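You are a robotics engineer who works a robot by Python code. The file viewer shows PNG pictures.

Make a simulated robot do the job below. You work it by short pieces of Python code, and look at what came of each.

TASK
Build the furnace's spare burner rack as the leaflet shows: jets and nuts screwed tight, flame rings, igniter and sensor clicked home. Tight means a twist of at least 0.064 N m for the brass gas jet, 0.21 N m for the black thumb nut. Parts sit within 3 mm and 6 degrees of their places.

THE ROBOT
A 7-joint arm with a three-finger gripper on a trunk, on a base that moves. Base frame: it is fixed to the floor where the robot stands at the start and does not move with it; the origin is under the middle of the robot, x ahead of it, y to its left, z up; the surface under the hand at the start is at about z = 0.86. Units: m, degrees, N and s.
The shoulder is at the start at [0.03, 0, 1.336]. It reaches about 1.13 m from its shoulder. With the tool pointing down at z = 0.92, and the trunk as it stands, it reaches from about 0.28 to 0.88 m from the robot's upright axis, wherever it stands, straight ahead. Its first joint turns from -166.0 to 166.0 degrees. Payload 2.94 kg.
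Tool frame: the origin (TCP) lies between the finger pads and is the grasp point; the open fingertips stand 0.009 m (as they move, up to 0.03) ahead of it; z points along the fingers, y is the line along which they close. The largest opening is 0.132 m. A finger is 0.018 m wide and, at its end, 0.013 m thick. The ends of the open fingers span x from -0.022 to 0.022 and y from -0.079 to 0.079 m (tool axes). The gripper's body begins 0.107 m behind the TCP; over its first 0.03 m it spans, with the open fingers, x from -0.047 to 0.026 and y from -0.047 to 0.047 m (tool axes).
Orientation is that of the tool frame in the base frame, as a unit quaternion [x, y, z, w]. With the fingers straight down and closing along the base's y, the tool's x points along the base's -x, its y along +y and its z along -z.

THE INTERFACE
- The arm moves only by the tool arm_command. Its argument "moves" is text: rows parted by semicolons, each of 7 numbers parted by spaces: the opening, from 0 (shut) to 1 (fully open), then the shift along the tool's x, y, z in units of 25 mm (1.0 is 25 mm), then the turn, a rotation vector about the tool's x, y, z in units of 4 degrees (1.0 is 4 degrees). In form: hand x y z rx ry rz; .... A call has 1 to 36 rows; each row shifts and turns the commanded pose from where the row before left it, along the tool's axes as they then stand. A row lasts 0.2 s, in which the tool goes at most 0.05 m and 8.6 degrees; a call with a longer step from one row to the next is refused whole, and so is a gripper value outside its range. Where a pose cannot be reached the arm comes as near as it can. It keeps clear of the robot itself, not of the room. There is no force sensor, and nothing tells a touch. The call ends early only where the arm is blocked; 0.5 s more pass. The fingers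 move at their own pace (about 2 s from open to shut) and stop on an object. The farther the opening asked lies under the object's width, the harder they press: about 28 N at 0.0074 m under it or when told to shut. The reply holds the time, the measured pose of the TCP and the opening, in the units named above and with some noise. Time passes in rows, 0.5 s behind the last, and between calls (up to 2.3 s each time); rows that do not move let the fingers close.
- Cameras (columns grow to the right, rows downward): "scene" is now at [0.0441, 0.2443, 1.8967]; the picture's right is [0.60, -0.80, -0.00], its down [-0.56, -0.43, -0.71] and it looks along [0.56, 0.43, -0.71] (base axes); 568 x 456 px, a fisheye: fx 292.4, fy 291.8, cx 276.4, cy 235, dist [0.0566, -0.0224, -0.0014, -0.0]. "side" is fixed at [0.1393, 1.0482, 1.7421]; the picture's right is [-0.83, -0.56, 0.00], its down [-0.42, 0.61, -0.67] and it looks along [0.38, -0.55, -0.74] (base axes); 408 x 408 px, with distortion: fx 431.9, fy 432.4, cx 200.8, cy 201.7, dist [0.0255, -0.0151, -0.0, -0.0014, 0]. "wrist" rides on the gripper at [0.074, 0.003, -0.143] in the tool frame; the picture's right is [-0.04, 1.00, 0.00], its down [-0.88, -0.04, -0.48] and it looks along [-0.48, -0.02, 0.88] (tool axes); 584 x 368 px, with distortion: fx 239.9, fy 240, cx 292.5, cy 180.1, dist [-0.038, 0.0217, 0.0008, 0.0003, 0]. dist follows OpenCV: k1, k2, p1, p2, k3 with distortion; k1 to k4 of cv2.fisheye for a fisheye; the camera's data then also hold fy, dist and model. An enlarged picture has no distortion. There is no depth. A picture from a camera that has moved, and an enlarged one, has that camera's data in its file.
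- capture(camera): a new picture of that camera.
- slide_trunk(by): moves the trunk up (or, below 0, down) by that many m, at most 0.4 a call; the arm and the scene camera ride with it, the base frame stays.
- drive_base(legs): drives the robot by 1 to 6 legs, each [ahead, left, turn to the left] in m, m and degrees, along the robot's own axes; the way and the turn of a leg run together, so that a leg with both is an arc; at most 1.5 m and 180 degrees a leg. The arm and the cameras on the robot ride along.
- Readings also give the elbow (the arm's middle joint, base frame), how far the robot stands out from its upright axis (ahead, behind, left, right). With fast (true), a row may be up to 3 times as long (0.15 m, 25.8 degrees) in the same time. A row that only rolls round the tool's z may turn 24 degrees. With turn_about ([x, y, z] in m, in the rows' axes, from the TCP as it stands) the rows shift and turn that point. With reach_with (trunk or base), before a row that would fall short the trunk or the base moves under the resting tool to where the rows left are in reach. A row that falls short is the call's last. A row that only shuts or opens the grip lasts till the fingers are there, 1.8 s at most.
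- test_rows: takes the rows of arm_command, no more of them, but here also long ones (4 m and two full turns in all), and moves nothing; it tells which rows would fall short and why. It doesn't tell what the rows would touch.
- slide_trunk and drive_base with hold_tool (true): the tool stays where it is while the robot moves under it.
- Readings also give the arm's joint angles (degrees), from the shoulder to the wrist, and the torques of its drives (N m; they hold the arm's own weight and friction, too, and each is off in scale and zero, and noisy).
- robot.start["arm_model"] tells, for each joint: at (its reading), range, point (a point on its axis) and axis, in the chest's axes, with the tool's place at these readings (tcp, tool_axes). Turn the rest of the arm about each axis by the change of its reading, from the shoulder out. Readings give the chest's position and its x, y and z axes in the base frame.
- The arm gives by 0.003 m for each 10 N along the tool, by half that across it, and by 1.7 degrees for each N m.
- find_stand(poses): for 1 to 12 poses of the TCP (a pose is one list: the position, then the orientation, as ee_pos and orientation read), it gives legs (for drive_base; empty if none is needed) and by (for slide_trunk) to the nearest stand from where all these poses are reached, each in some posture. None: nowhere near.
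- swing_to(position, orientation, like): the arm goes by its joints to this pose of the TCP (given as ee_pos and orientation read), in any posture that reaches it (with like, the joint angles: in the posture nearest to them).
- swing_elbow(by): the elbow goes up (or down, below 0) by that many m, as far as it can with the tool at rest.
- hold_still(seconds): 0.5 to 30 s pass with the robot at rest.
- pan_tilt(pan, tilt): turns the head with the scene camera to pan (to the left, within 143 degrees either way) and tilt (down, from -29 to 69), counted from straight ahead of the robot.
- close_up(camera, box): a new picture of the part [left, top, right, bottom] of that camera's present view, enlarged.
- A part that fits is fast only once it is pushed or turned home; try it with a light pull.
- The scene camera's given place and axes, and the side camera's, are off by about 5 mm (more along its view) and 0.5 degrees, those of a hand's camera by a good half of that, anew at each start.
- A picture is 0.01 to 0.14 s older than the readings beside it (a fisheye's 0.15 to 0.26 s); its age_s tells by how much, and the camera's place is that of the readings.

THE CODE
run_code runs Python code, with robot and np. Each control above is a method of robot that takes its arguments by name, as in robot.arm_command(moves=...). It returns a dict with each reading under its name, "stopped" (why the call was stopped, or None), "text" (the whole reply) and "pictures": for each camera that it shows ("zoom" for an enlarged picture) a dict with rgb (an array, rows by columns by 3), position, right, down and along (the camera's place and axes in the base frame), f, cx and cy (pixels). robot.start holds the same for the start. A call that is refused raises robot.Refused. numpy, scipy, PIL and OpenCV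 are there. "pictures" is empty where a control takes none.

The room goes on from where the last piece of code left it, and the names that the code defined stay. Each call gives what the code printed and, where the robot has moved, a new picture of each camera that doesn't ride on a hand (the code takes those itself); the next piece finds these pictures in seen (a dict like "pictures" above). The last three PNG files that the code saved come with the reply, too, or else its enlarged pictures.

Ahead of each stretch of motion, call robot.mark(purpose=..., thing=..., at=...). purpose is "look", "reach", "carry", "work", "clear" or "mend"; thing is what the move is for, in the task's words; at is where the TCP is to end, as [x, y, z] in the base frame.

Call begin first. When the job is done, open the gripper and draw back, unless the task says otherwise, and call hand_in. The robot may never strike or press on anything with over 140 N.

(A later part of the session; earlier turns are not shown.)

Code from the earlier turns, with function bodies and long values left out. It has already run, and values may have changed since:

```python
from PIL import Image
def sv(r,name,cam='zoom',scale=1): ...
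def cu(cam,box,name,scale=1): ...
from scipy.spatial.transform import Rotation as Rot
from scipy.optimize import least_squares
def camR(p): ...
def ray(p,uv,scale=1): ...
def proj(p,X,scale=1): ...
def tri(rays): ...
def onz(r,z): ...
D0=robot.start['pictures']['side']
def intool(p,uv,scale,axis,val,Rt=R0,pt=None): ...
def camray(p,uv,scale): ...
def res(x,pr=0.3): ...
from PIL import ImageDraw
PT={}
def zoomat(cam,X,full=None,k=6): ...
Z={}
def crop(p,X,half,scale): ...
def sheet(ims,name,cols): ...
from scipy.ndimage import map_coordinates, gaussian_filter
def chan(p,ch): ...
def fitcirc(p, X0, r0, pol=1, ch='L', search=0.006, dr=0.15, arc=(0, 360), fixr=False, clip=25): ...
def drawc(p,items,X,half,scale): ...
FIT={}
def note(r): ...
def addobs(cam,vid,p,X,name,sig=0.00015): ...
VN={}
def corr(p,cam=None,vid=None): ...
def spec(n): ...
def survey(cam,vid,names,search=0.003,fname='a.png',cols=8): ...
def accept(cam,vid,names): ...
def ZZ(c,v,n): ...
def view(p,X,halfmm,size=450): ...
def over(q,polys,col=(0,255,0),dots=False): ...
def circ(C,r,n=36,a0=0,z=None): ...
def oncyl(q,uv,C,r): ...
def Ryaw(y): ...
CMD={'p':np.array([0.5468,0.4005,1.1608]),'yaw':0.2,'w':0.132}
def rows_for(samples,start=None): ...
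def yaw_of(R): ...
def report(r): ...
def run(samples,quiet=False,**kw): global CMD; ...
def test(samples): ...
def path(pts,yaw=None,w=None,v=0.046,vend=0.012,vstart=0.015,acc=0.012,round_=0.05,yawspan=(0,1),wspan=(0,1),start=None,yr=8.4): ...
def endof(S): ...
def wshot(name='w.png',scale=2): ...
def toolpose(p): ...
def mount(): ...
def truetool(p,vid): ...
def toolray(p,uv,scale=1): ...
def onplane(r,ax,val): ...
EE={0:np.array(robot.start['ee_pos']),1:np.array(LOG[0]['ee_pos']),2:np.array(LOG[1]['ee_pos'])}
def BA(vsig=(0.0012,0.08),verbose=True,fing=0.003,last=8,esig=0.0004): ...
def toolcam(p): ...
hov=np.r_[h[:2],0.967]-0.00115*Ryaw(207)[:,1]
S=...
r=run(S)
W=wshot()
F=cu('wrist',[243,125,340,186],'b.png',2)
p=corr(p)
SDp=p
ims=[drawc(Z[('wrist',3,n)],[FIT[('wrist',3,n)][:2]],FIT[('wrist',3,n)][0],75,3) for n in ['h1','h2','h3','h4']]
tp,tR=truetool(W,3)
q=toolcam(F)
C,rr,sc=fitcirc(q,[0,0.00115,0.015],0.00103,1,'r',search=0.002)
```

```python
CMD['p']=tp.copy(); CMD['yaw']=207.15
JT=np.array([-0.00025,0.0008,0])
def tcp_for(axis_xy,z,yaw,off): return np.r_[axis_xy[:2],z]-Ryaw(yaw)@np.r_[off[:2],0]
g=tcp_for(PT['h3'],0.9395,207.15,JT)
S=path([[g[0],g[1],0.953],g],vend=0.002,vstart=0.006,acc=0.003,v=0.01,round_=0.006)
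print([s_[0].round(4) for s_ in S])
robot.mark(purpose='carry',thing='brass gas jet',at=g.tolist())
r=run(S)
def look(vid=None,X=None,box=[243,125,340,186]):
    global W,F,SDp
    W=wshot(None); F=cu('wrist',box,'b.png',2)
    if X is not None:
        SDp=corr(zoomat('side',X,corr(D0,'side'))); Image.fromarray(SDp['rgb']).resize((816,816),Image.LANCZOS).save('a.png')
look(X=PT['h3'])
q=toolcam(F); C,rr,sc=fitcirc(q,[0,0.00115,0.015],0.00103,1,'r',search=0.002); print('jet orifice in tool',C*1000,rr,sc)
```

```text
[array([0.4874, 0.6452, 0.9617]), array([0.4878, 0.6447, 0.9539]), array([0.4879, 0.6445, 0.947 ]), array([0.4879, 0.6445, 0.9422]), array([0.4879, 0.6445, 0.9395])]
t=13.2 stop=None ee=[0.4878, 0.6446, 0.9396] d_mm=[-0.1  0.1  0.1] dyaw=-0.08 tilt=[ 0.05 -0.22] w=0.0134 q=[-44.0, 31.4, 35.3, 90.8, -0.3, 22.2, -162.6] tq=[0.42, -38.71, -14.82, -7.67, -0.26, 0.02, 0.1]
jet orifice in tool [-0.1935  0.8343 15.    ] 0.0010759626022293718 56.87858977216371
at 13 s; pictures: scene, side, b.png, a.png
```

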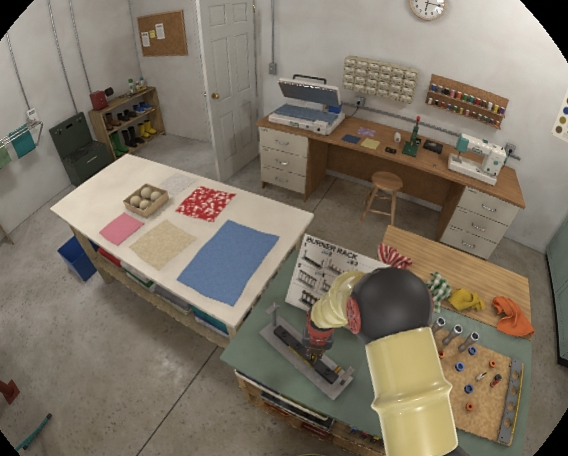

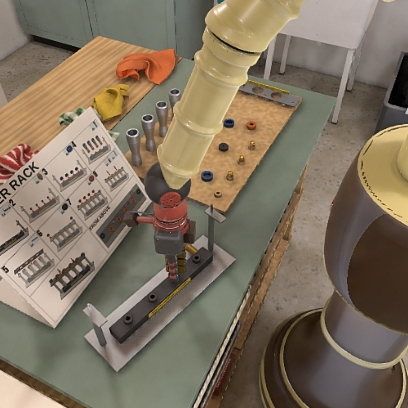

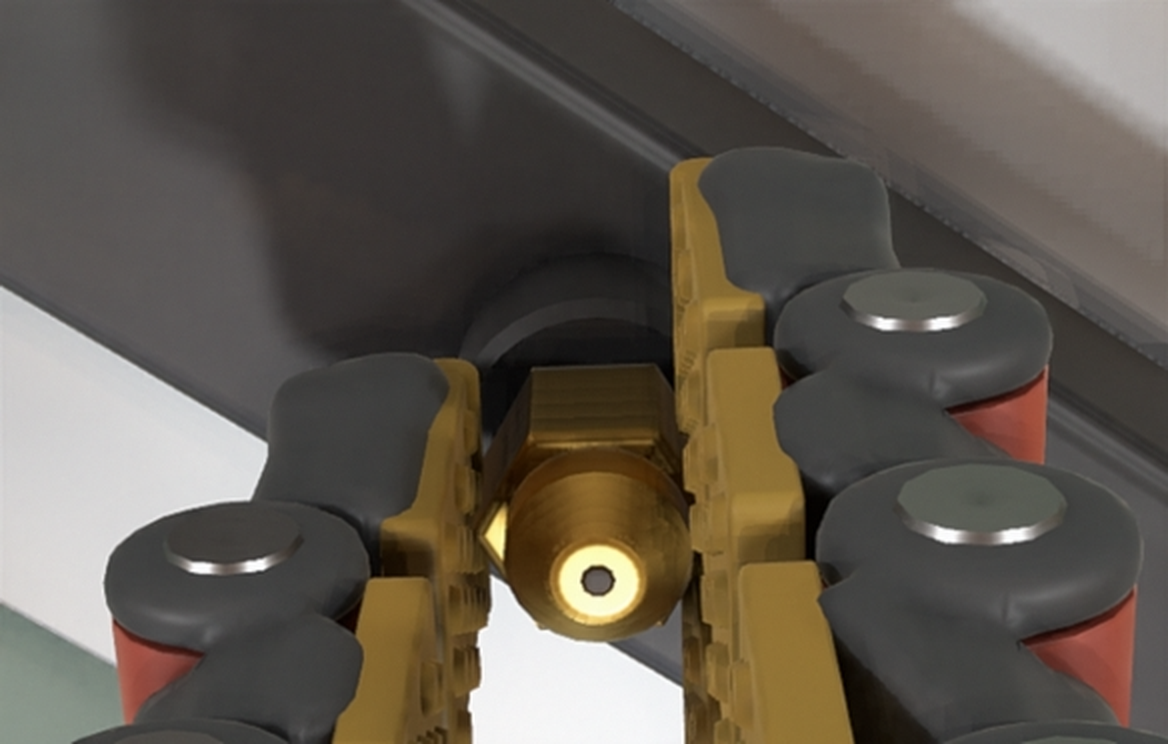

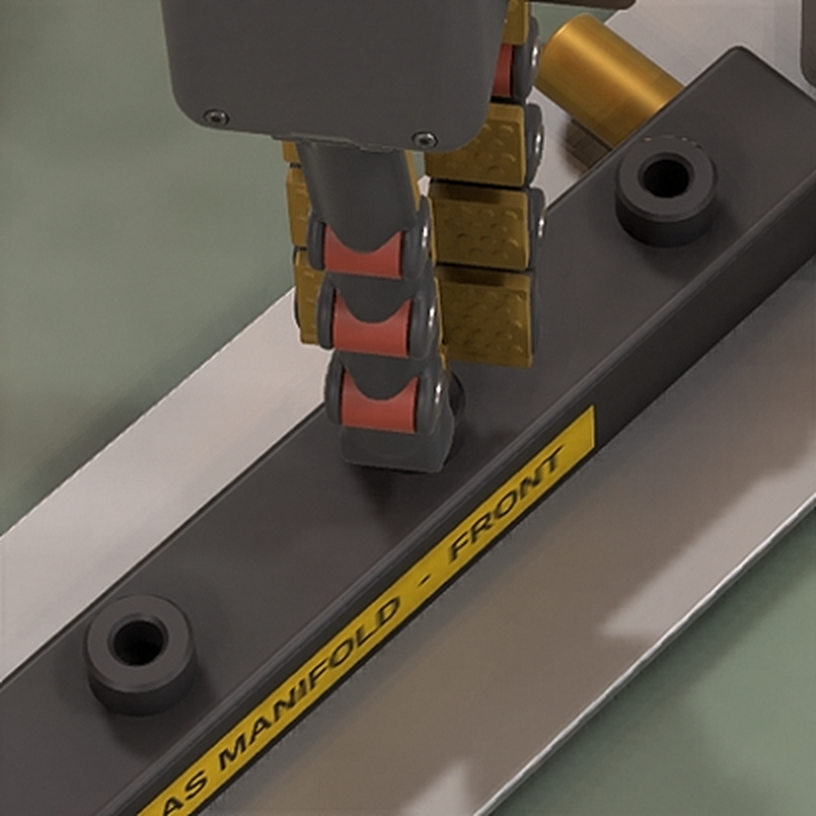

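```python
VID=[3]
def locate(r,names,fname=None,search=0.003,minsc=10,keep=False,PTS=None):
    """tool pose from known circles in the wrist picture; prior: TCP reading and camera's given axes"""
    PTS=PTS or PT
    full=robot.capture(camera='wrist')['pictures']['wrist']; full['cam']='wrist'
    t,Rm=mount(); q=corr(full); Rt0=camR(q)@Rm.T; p0_=np.array(r['ee_pos'])
    def posed(p,pt,Rt):
        z=dict(p); R=Rt@Rm; z.update(npos=np.array(p.get('npos',p['position'])),nR=p.get('nR',camR(p)),position=pt+Rt@t,right=R[:,0],down=R[:,1],along=R[:,2]); return z
    fq=posed(full,p0_,Rt0); ob=[]; ims=[]; VID[0]+=1; vid=VID[0]
    for n in names.split():
        if ((PTS[n]-fq['position'])@camR(fq))[2]<0.05: continue
        p=zoomat('wrist',PTS[n],fq)
        if p is None: continue
        p=posed(p,p0_,Rt0); r0,pol,ch=spec(n)
        C,rr,sc=fitcirc(p,PTS[n],r0,pol,ch,search=search,dr=0.04)
        ok=sc>minsc and abs(rr/r0-1)<0.07+0.0001/r0 and np.linalg.norm(C-PTS[n])<search*1.3
        half=int(max(0.008,r0*1.5)*p['f']/np.linalg.norm(C-p['position'])); im=drawc(p,[(C,rr)],C,half,max(1,int(150/half))).resize((200,200),Image.LANCZOS); d=(C-PTS[n])*1000
        ImageDraw.Draw(im).text((2,2),f'{n} {rr*1000:.1f} {sc:.0f} {d[0]:.1f},{d[1]:.1f} {ok}',fill=(255,255,255)); ims.append(im)
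        Z[('wrist',vid,n)]=p; FIT[('wrist',vid,n)]=(C,rr,sc)
        if ok:
            c=camR(p).T@(C-p['position']); ob.append((n,c/np.linalg.norm(c)))
            if keep: addobs('wrist',vid,p,C,n,0.00012); EE[vid]=p0_
    if fname and ims: sheet(ims,fname,min(6,len(ims)))
    def pose(x): return p0_+x[:3],Rot.from_rotvec(x[3:]).as_matrix()@Rt0
    def f(x):
        pt,Rt=pose(x); out=[x[:3]/0.0005,x[3:]/np.radians(0.08)]
        for n,d in ob:
            c=(Rt@Rm).T@(PTS[n]-pt-Rt@t); out.append(np.cross(c,d)/0.00012)
        return np.concatenate(out)
    s=least_squares(f,np.zeros(6),loss='soft_l1',f_scale=2,x_scale=1e-3); pt,Rt=pose(s.x)
    print('locate',[n for n,_ in ob],'tcp',pt,'-ee',(s.x[:3]*1000).round(2),'yaw %.2f'%(CMD['yaw']+(yaw_of(Rt)-CMD['yaw']+180)%360-180),'tilt',np.degrees(Rt[:2,2]).round(2),'res',(np.linalg.norm(s.fun[6:].reshape(-1,3),axis=1)*0.12).round(2))
    global POSED; POSED=lambda p: posed(p,pt,Rt)
    return pt,Rt
tp,tR=locate(r,'h1 h2 h4')
g=tcp_for(PT['h3'],0.9345,207.15,JT)
robot.mark(purpose='work',thing='brass gas jet',at=g.tolist())
r=run([(g+[0,0,0.0025],207.15,0),(g,207.15,0)])
tp,tR=locate(r,'h1 h2 h4','c.png')
look()
q=toolcam(F); C,rr,sc=fitcirc(q,[0,0.00115,0.015],0.00103,1,'r',search=0.002); print('jet orifice in tool',C*1000,rr,sc)
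```

```text
locate ['h1', 'h2', 'h4'] tcp [0.4877 0.6445 0.9392] -ee [-0.09 -0.1  -0.4 ] yaw 207.02 tilt [ 0.18 -0.08] res [0.08 0.04 0.03]
t=13.8 stop=None ee=[0.4878, 0.6446, 0.9395] d_mm=[-0.1  0.1  5. ] dyaw=-0.08 tilt=[0. 0.] w=0.0134 q=[-44.0, 31.7, 35.2, 90.5, -0.3, 22.3, -162.5] tq=[-1.05, -30.79, -12.11, -6.77, 0.03, -0.46, -0.17]
locate ['h1', 'h2', 'h4'] tcp [0.4877 0.6445 0.9392] -ee [-0.12 -0.08 -0.34] yaw 206.99 tilt [ 0.22 -0.04] res [0.05 0.03 0.03]
jet orifice in tool [-0.1987  0.8274 15.    ] 0.0010706069904476072 57.25236851750796
at 14 s; pictures: scene, side, c.png, b.png
```

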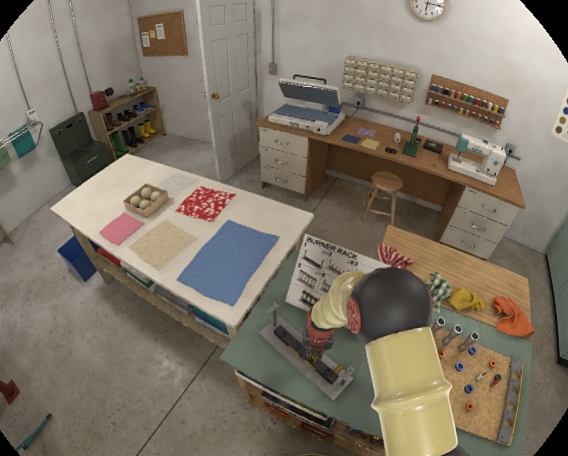

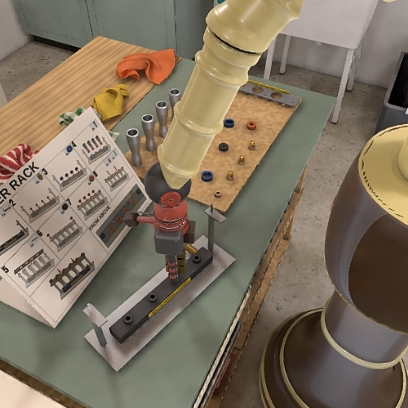

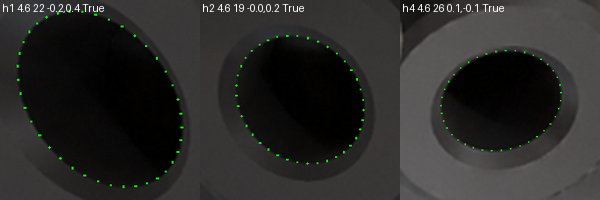

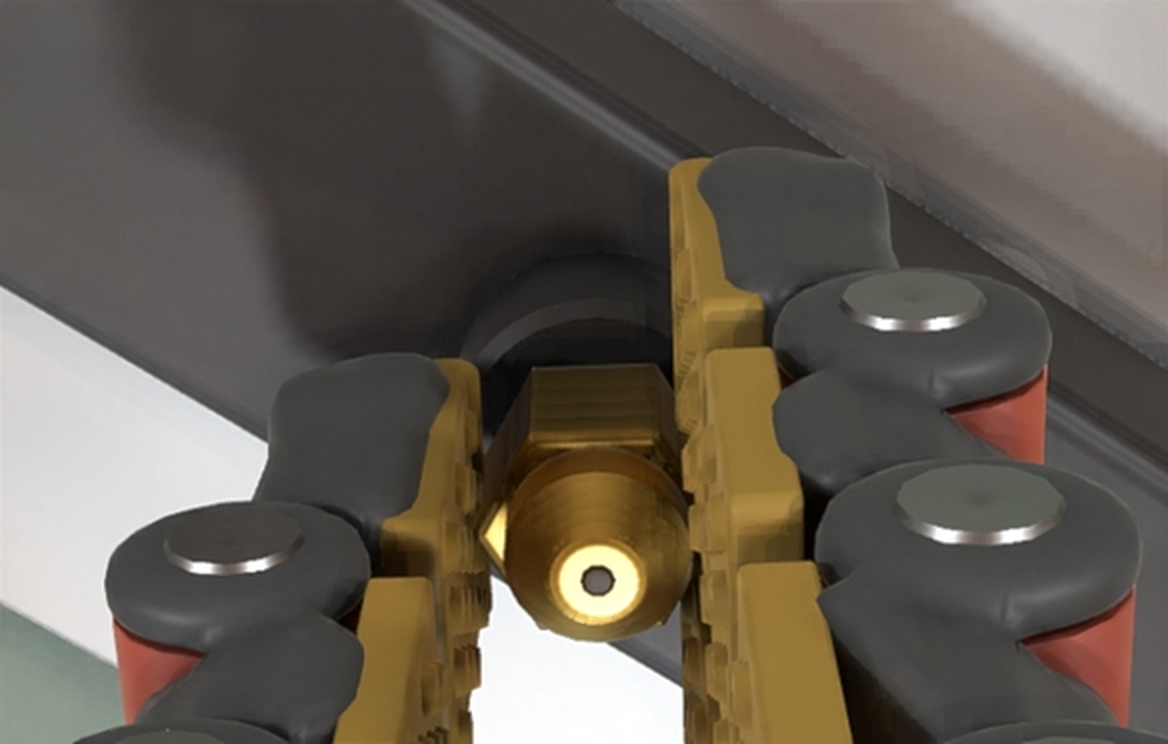

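```python
def screw(axis,dyaw,z1,off,w=0.0,step=23.5,ease=True):
    y0=CMD['yaw']; z0=CMD['p'][2]
    n=int(np.ceil(abs(dyaw)/step+ (0.8 if ease else 0))); wts=np.ones(n)
    if ease and n>2: wts[0]=wts[-1]=0.6
    u=np.cumsum(wts)/wts.sum()
    a0=CMD['p']+Ryaw(y0)@np.r_[off[:2],0]
    return [(tcp_for(a0[:2]+(np.array(axis[:2])-a0[:2])*k,z0+(z1-z0)*k,y0+dyaw*k,off),y0+dyaw*k,w) for k in u]
S=screw(PT['h3'],-160,0.9352,JT)
robot.mark(purpose='work',thing='brass gas jet',at=S[-1][0].tolist())
try: r=run(S)
except robot.Refused as e: print('refused',e)
tp,tR=locate(r,'h1 h2 h4','c.png')
look(X=PT['h3'])
q=toolcam(F); C,rr,sc=fitcirc(q,[0,0.00115,0.015],0.00103,1,'r',search=0.002); print('jet orifice in tool',C*1000,rr,sc)
```

```text
t=15.8 stop=None ee=[0.4889, 0.643, 0.9394] d_mm=[0.5 0.  4.2] dyaw=0.13 tilt=[ 0.26 -0.01] w=0.0134 q=[-43.9, 31.2, 36.2, 90.0, -0.6, 22.3, -2.7] tq=[-1.82, -33.58, -12.28, -6.66, 0.13, -0.34, 0.02]
locate ['h4'] tcp [0.4885 0.6432 0.9393] -ee [-0.38  0.18 -0.1 ] yaw 47.18 tilt [ 0.13 -0.13] res [0.02]
jet orifice in tool [-0.2244  0.7856 15.    ] 0.0010866052056906533 25.20230009265613
at 16 s; pictures: scene, side, c.png, b.png, a.png
```

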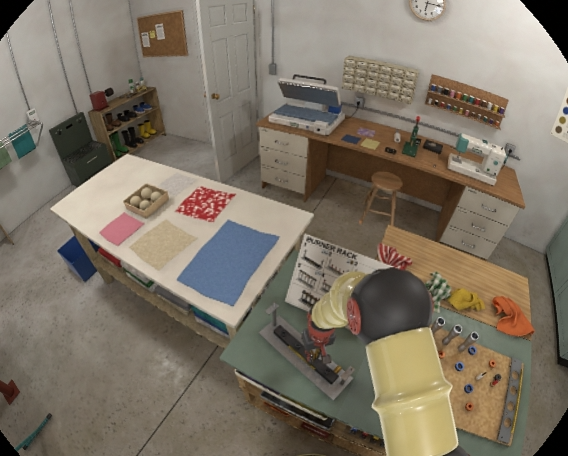

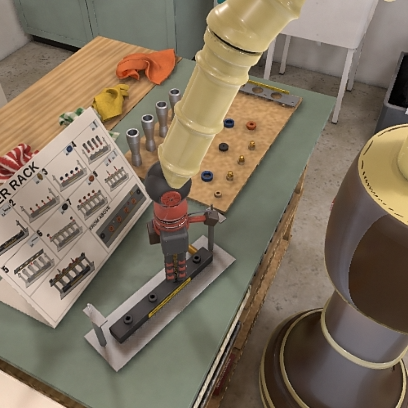

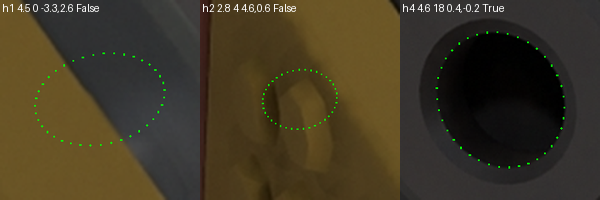

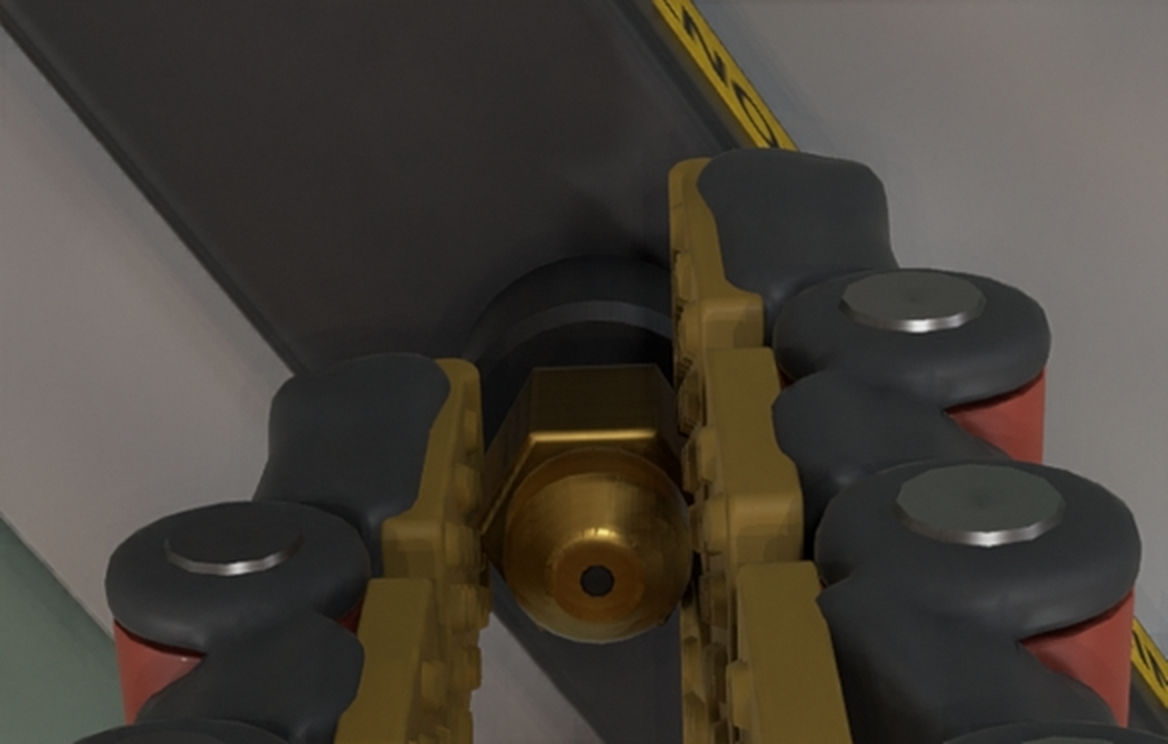

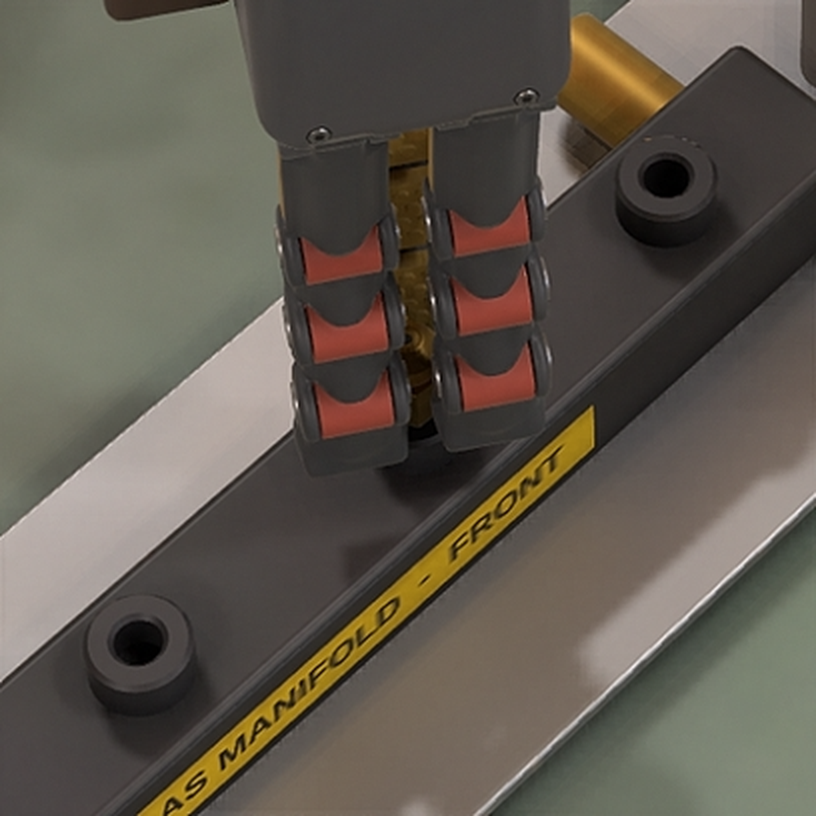

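```python
S=screw(PT['h3'],-168,0.9350,JT)
robot.mark(purpose='work',thing='brass gas jet',at=S[-1][0].tolist())
r=run(S)
tp,tR=locate(r,'h1 h2 h4','c.png')
look(X=PT['h3'])
q=toolcam(F); C,rr,sc=fitcirc(q,[0,0.00115,0.015],0.00103,1,'r',search=0.002); print('jet orifice in tool',C*1000,rr,sc)
```

```text
t=17.8 stop=None ee=[0.4882, 0.6437, 0.9381] d_mm=[ 0.7 -0.6  3.1] dyaw=0.34 tilt=[-0.09 -0.31] w=0.0134 q=[-44.1, 31.0, 36.9, 89.1, -0.5, 23.0, 165.2] tq=[-0.14, -33.31, -13.37, -8.05, 0.09, -0.63, -0.16]
locate ['h2'] tcp [0.4876 0.6443 0.9382] -ee [-0.63  0.63  0.1 ] yaw -120.39 tilt [-0.11 -0.28] res [0.04]
jet orifice in tool [-0.3163  0.8349 15.    ] 0.0010699861342719555 48.23637526858598
at 18 s; pictures: scene, side, c.png, b.png, a.png
```

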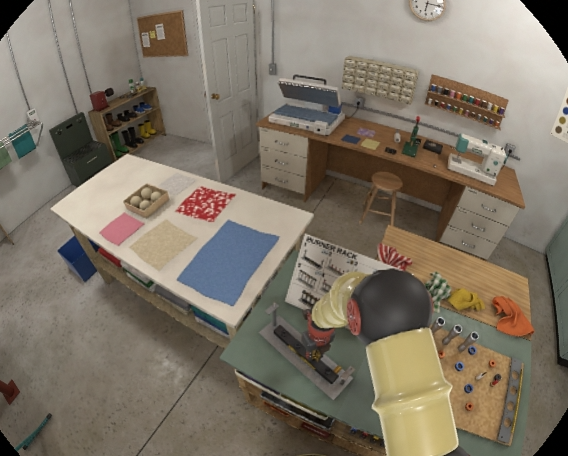

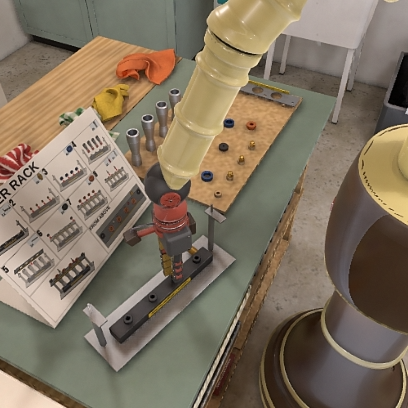

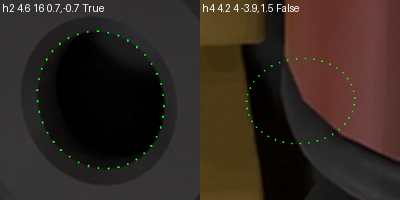

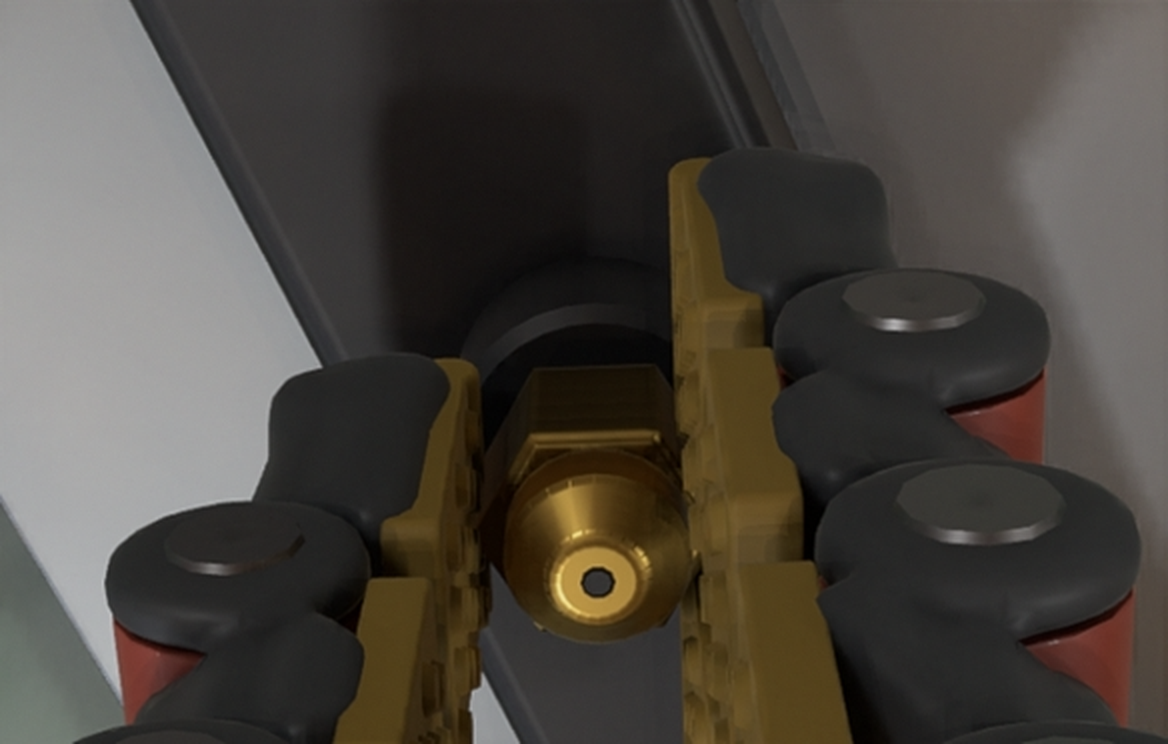

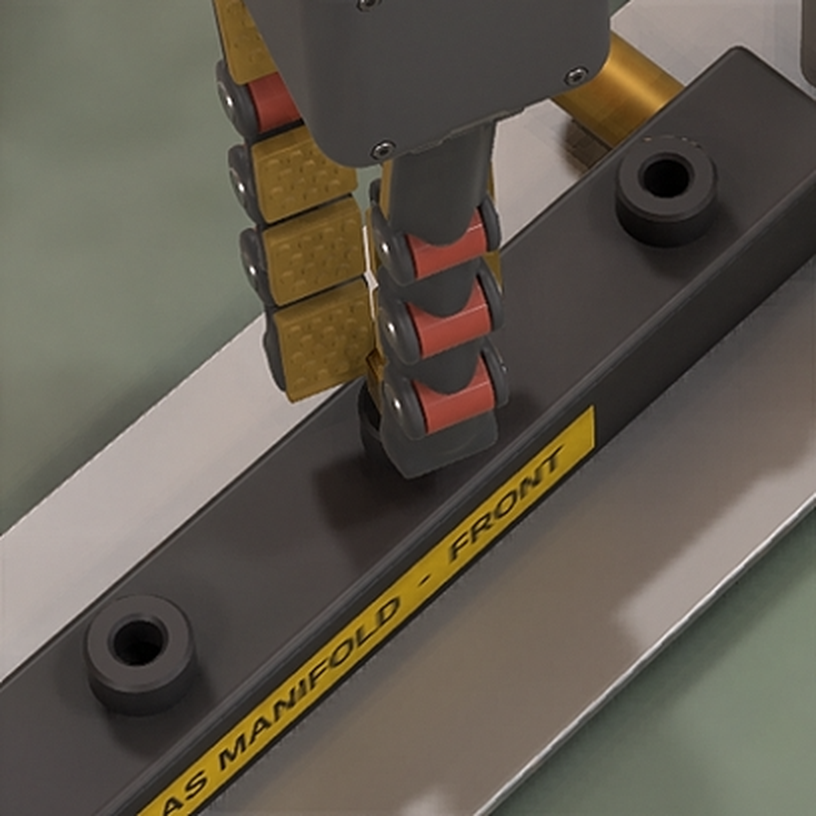

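```python
def restroke(axis,zgrip,back,fwd,off,wopen,pitch,press=0.0005,wclose=0.0):
    global CMD
    save=dict(CMD); y=CMD['yaw']; p=tcp_for(axis,zgrip,y,off)
    S=[(p,y,CMD['w']),(p,y,wopen)]; CMD=endof(S)
    S+=screw(axis,back,zgrip,off,w=wopen); e=S[-1]
    S+=[(e[0],e[1],wopen),(e[0],e[1],wclose)]; CMD=endof(S)
    S+=screw(axis,-fwd,zgrip-press-pitch*fwd/360,off,w=wclose)
    CMD=save; return S
S=restroke(PT['h3'],0.9382,300,300,JT,0.025,0.00125); print(len(S))
robot.mark(purpose='work',thing='brass gas jet',at=S[-1][0].tolist())
r=run(S)
tp,tR=locate(r,'h2')
look(X=PT['h3'])
q=toolcam(F); C,rr,sc=fitcirc(q,[0,0.00115,0.015],0.00103,1,'r',search=0.002); print('jet orifice in tool',C*1000,rr,sc)
```

```text
32
t=26.0 stop=None ee=[0.4877, 0.6436, 0.9377] d_mm=[ 0.2 -0.7  1. ] dyaw=-0.23 tilt=[-0.04 -0.16] w=0.0134 q=[-44.0, 29.8, 39.0, 88.2, 0.0, 22.8, 165.2] tq=[-1.72, -38.47, -15.29, -7.86, -0.1, 0.32, -0.19]
locate ['h2'] tcp [0.4878 0.6442 0.9377] -ee [ 0.06  0.65 -0.  ] yaw -121.05 tilt [-0.12 -0.01] res [0.03]
jet orifice in tool [-0.8544  0.7954 15.    ] 0.0010758763298453773 51.173702255237984
at 26 s; pictures: scene, side, b.png, a.png
```

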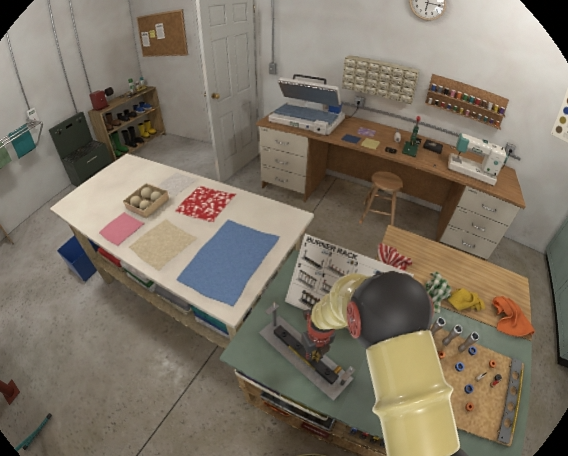

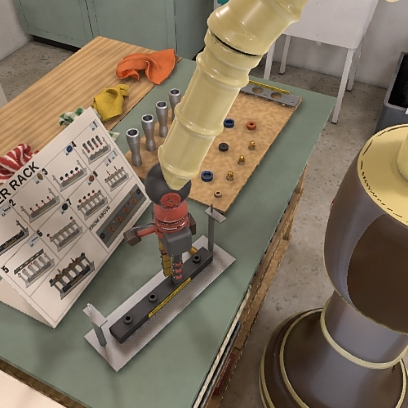

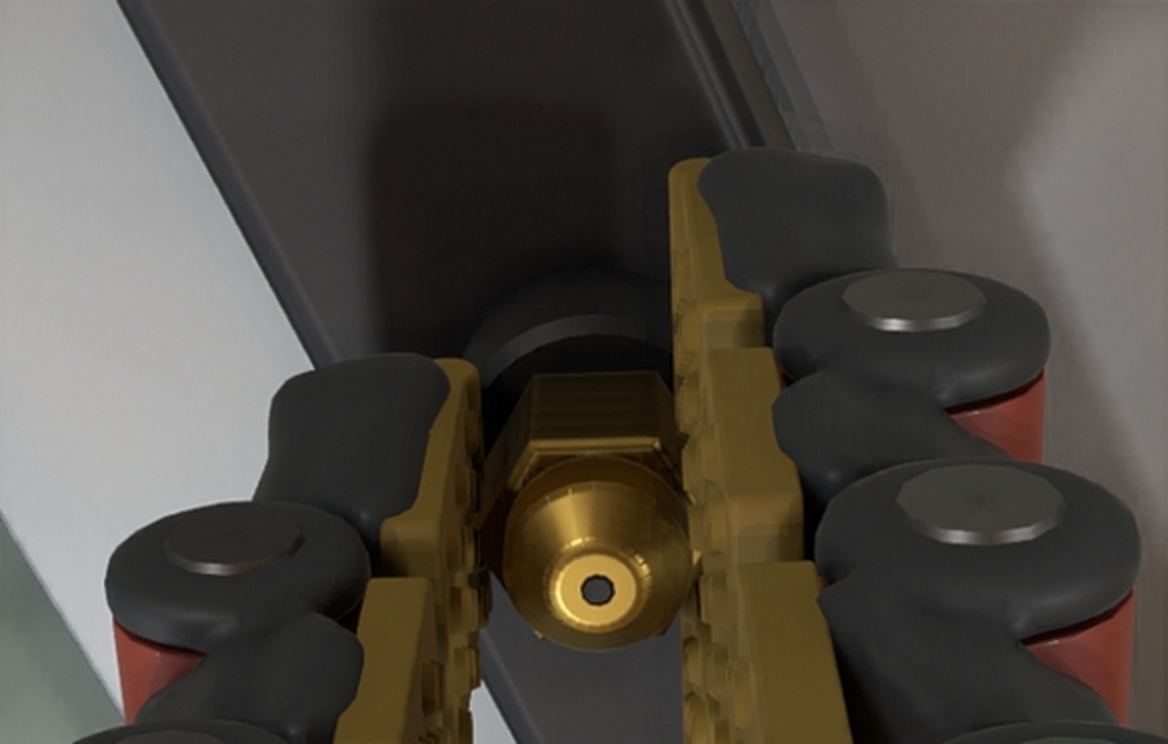

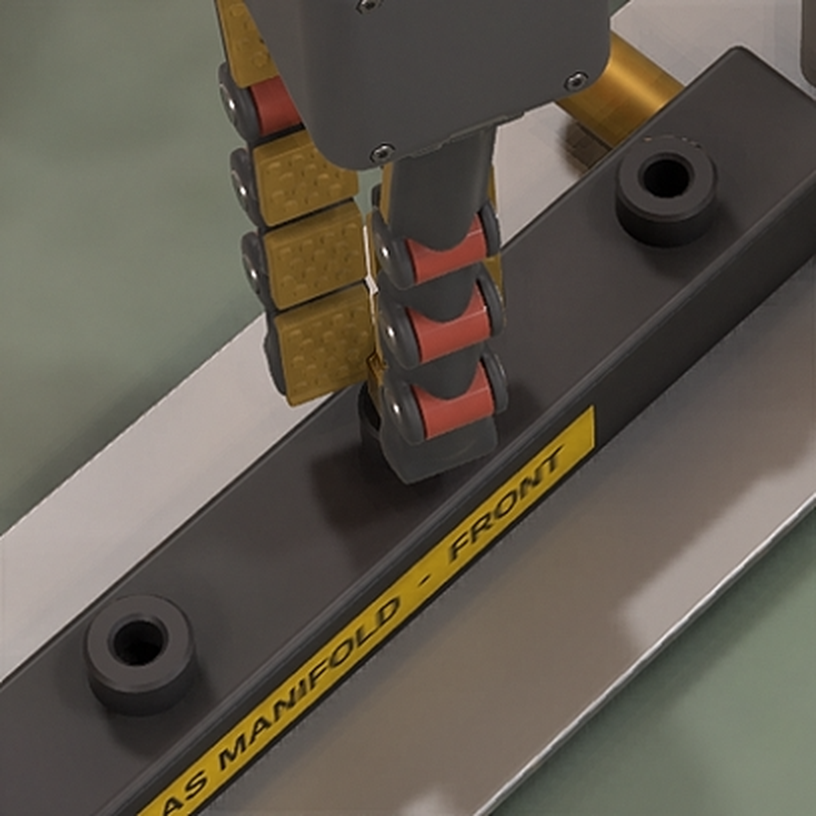

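```python
def gapmeas(F,ztcp,plot=None):
    q=toolcam(F); g=gaussian_filter(F['rgb'].astype(float),(0.6,0.6,0)); zb=ztcp-(PT['h3'][2]+0.001)
    xs=np.arange(0.003,0.016,0.00002)
    prof=np.mean([np.stack([map_coordinates(g[...,c],proj(q,np.c_[xs,0*xs+y,0*xs+zb])[:,::-1].T,order=1) for c in range(3)],1) for y in np.linspace(0.0,0.0016,9)],0)
    Y=prof[:,0]-prof[:,2]; L=prof[:,2]
    dY=np.gradient(gaussian_filter(Y,4)); dL=np.gradient(gaussian_filter(L,4))
    m=(xs>0.0045)&(xs<0.009); xh=xs[m][dY[m].argmin()]
    m=(xs>xh+0.001)&(xs<xh+0.005); xb=xs[m][np.abs(dL[m]).argmax()]
    m2=(xs>xh+0.001)&(xs<xh+0.006); xb1=xs[m2][dL[m2].argmax()]; xb2=xs[m2][dL[m2].argmin()]
    t,_=mount(); k=(t[0]-xh)/(zb-t[2])
    gap=(xb1-0.002-xh)/k
    print('hex edge %.2f boss edges %.2f %.2f  gap mm %.2f (outer edge: %.2f)'%(xh*1e3,xb1*1e3,xb2*1e3,gap*1e3,(xb2-0.003-xh)/k*1e3-1))
    return gap
gapmeas(F,0.9377)
S=restroke(PT['h3'],0.9372,300,300,JT,0.025,0.001)
robot.mark(purpose='work',thing='brass gas jet',at=S[-1][0].tolist())
r=run(S)
tp,tR=locate(r,'h2')
look()
gapmeas(F,tp[2])
```

```text
hex edge 5.74 boss edges 8.44 9.88  gap mm 1.70 (outer edge: 1.77)
t=34.4 stop=None ee=[0.4875, 0.6434, 0.9373] d_mm=[ 0.  -0.9  1.4] dyaw=0.08 tilt=[ 0.06 -0.1 ] w=0.0134 q=[-44.0, 30.3, 38.2, 88.6, -0.2, 22.7, 165.2] tq=[-1.7, -36.03, -14.35, -6.97, -0.05, 0.12, -0.05]
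locate ['h2'] tcp [0.4876 0.644  0.9373] -ee [ 0.09  0.58 -0.01] yaw -120.80 tilt [-0.    0.03] res [0.03]
hex edge 6.42 boss edges 8.70 10.14  gap mm 0.69 (outer edge: 0.76)
at 34 s; pictures: scene, side, b.png
```

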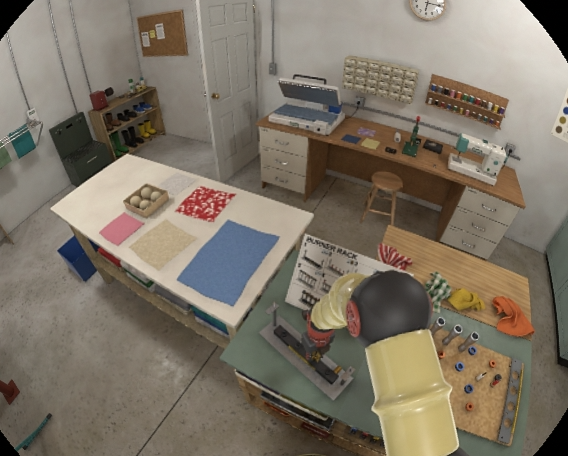

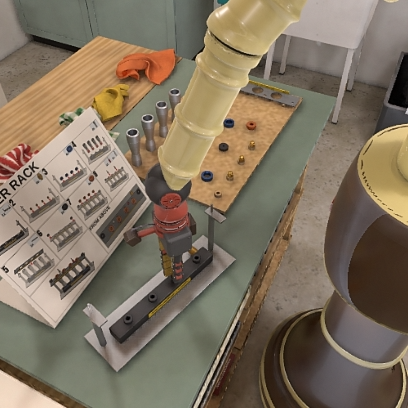

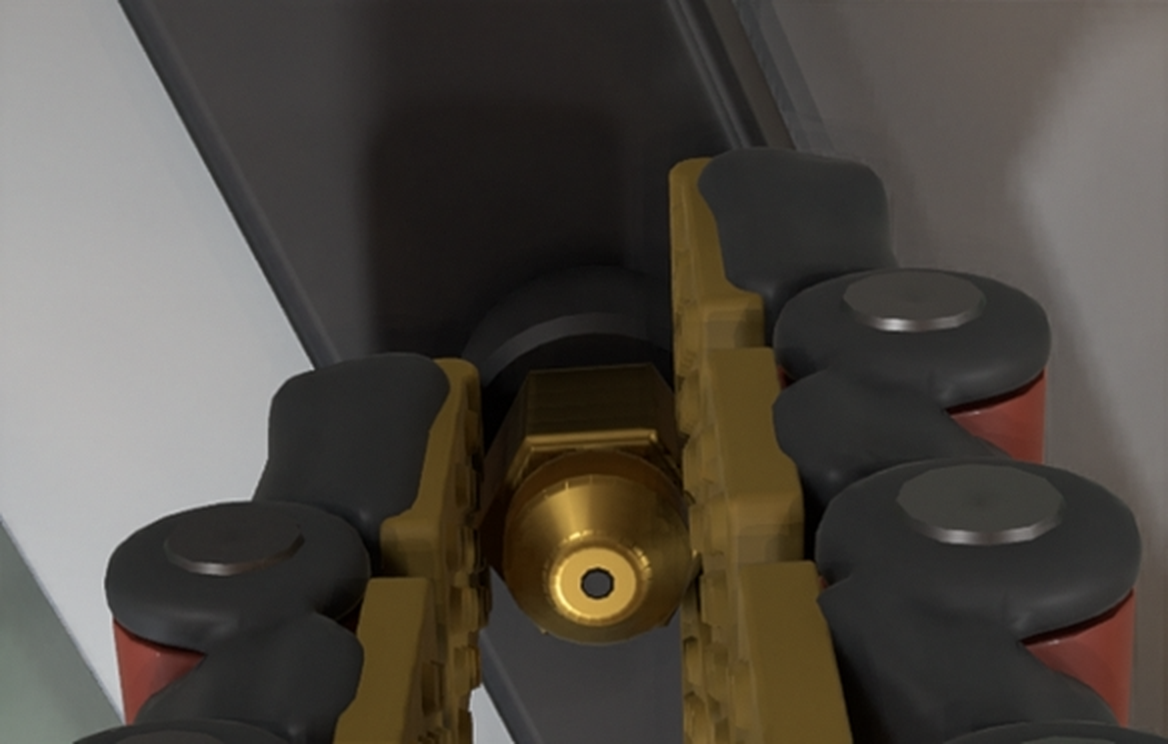

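```python
def hexang(F,zh=0.0325):
    # direction of the hexagon's lower front edge in the tool frame (0: corner faces the finger gap)
    q=toolcam(F); g=gaussian_filter((F['rgb'][...,0].astype(float)-F['rgb'][...,2]),0.7)
    xs=np.arange(0.004,0.0105,0.00002); P=[]
    for y in np.linspace(-0.002,0.0036,15):
        pr=map_coordinates(g,proj(q,np.c_[xs,0*xs+y,0*xs+zh])[:,::-1].T,order=1); P.append((y,xs[np.gradient(gaussian_filter(pr,3)).argmin()]))
    P=np.array(P); c=np.polyfit(P[:,0],P[:,1],1); a=np.degrees(np.arctan(c[0]))
    print('hex edge angle %.1f rms %.3f'%(a,np.std(P[:,1]-np.polyval(c,P[:,0]))*1e3)); return a
hexang(F)
S=restroke(PT['h3'],0.9365,300,180,JT,0.025,0.00125)
robot.mark(purpose='work',thing='brass gas jet',at=S[-1][0].tolist())
r=run(S)
look()
gapmeas(F,r['ee_pos'][2]); hexang(F)
```

```text
hex edge angle 1.9 rms 0.028
t=41.7 stop=None ee=[0.4872, 0.6433, 0.9369] d_mm=[-0.6  0.4  1.5] dyaw=0.39 tilt=[ 0.34 -0.  ] w=0.014 q=[-44.0, 29.7, 39.1, 88.4, -0.5, 22.3, 45.1] tq=[0.19, -35.72, -14.28, -6.6, -0.01, 0.73, 0.15]
hex edge 6.54 boss edges 7.84 9.28  gap mm -1.71 (outer edge: -1.64)
hex edge angle -15.3 rms 0.498
at 42 s; pictures: scene, side, b.png
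```

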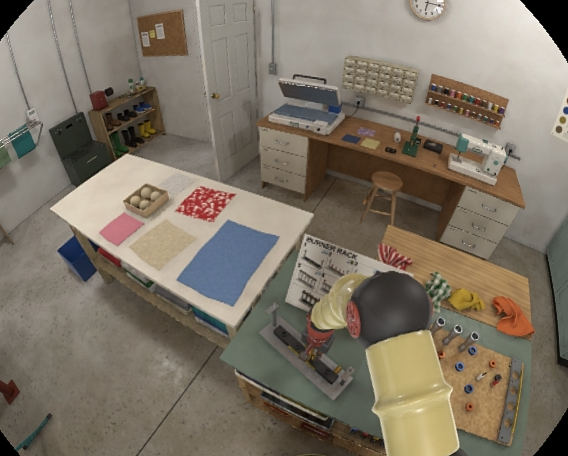

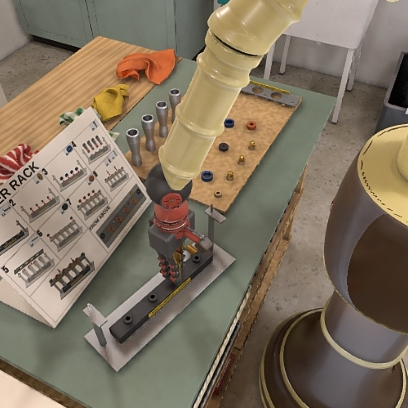

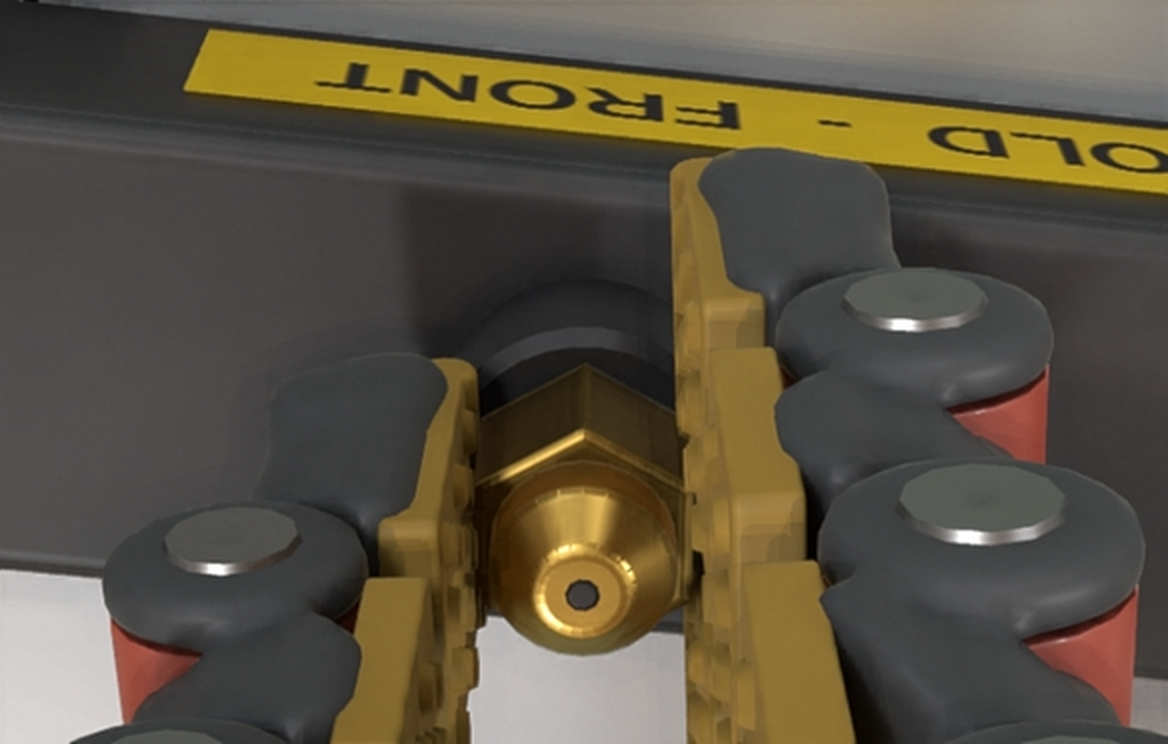

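```python
def hexfit(F,ztcp,plot='c.png'):
    """hexagon's angle in the tool frame and in the room, from its lower front outline"""
    q=toolcam(F); g=gaussian_filter((F['rgb'][...,0].astype(float)-F['rgb'][...,2]),0.7)
    zb=ztcp-(PT['h3'][2]+0.001); xs=np.arange(0.002,0.0115,0.00002); P=[]
    for y in np.linspace(-0.0045,0.005,30):
        pr=map_coordinates(g,proj(q,np.c_[xs,0*xs+y,0*xs+zb])[:,::-1].T,order=1); pr=gaussian_filter(pr,3)
        k=np.where(pr>max(6,0.35*np.median(pr[:100])))[0]
        if len(k): 
            d=np.gradient(pr); a=max(0,k[-1]-15); P.append((xs[a+d[a:k[-1]+15].argmin()],y))
    P=np.array(P)
    def f(x):
        n=np.radians(x[2]+np.arange(6)*60); return ((P-x[:2]*1e-3)@np.array([np.cos(n),np.sin(n)])).max(1)*1e3-7
    best=min((least_squares(lambda x:np.r_[f(x),(x[1]-0.4)*0.1],[0,0.4,a],loss='soft_l1',f_scale=0.1) for a in range(0,60,10)),key=lambda s:s.cost)
    a=(best.x[2]+30)%60-30
    print('hex in tool %.1f deg, in room %.1f, centre %s cost %.3f'%(a,(CMD['yaw']-a)%60,best.x[:2].round(2),best.cost)); return a
hexfit(F,0.9369)
S=screw(PT['h3'],-20,0.9358,JT,step=10,ease=False)
robot.mark(purpose='work',thing='brass gas jet',at=S[-1][0].tolist())
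r=run(S)
look()
hexfit(F,r['ee_pos'][2])
tp,tR=locate(r,'h1 h2 h4','c.png')
```

```text
hex in tool -26.3 deg, in room 25.4, centre [-1.31 -0.34] cost 0.020
t=42.5 stop=None ee=[0.487, 0.6418, 0.9361] d_mm=[-0.5 -1.3  0.3] dyaw=0.34 tilt=[-0.02 -0.11] w=0.014 q=[-43.9, 29.7, 39.1, 88.3, -0.2, 22.6, 64.9] tq=[-1.76, -39.07, -14.4, -6.39, 0.0, 0.47, -0.13]
hex in tool 12.7 deg, in room 26.4, centre [-0.59  0.41] cost 0.020
locate ['h1', 'h2', 'h4'] tcp [0.4875 0.6434 0.9358] -ee [ 0.51  1.6  -0.25] yaw -20.62 tilt [-0.12 -0.12] res [0.03 0.05 0.07]
at 42 s; pictures: scene, side, b.png, c.png
```

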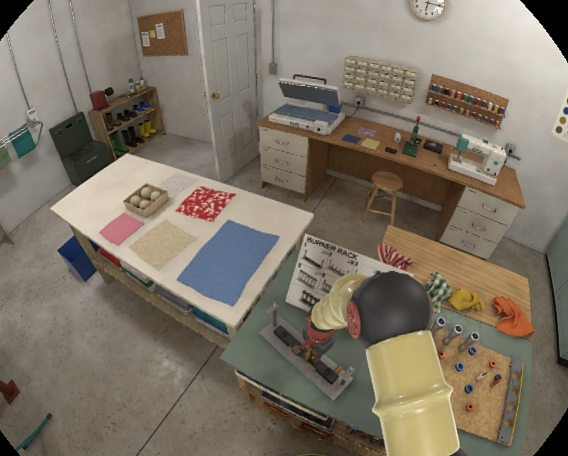

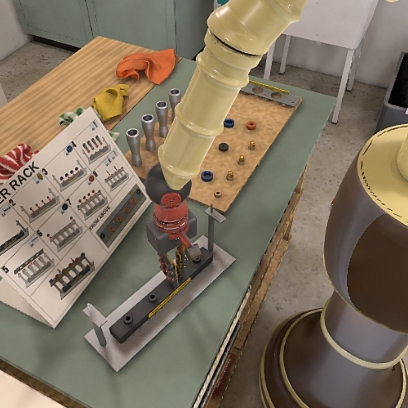

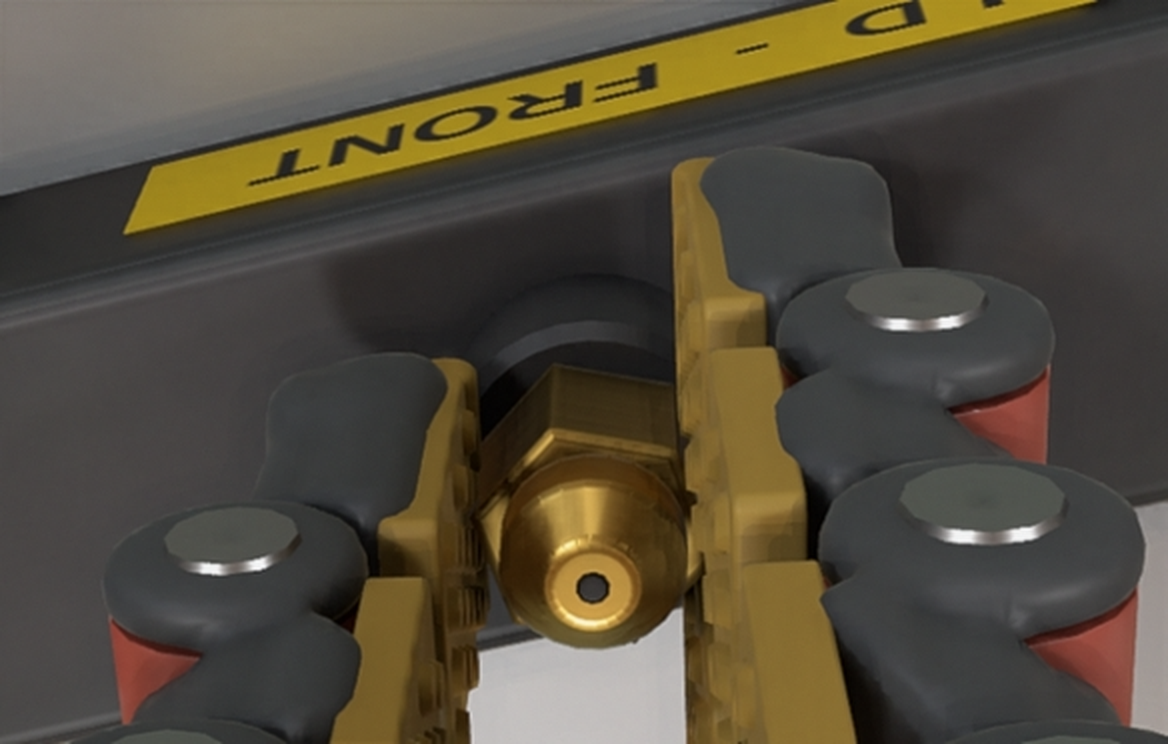

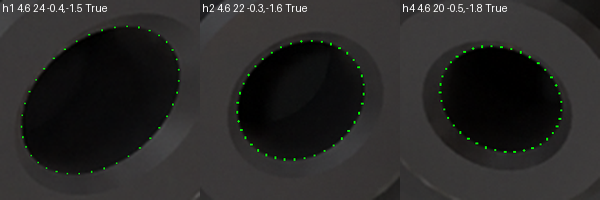

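```python
def sidecheck(names):
    full=corr(D0,'side')
    for n in names.split():
        p=corr(zoomat('side',PT[n],full)); r0,pol,ch=spec(n); C,rr,sc=fitcirc(p,PT[n],r0,pol,ch,search=0.003,dr=0.05); print(n,((C-PT[n])*1000).round(2),round(rr*1e3,2),round(sc))
sidecheck('h1 h2 h4')
V2=[view(ZZ(*k),PT[k[2]]-[0.008,0,.018],42) for k in [('side',0,'s1'),('scene',0,'s1'),('scene',1,'s1'),('side',0,'s2'),('scene',0,'s2'),('scene',1,'s2')]]
sheet([Image.fromarray(q['rgb']) for q in V2],'a.png',3)
```

```text
h1 [-0.01 -0.32  0.  ] 4.64 23
h2 [-0.03 -0.26  0.  ] 4.68 25
h4 [-0.58  0.09  0.  ] 3.98 15
at 42 s; pictures: a.png
```

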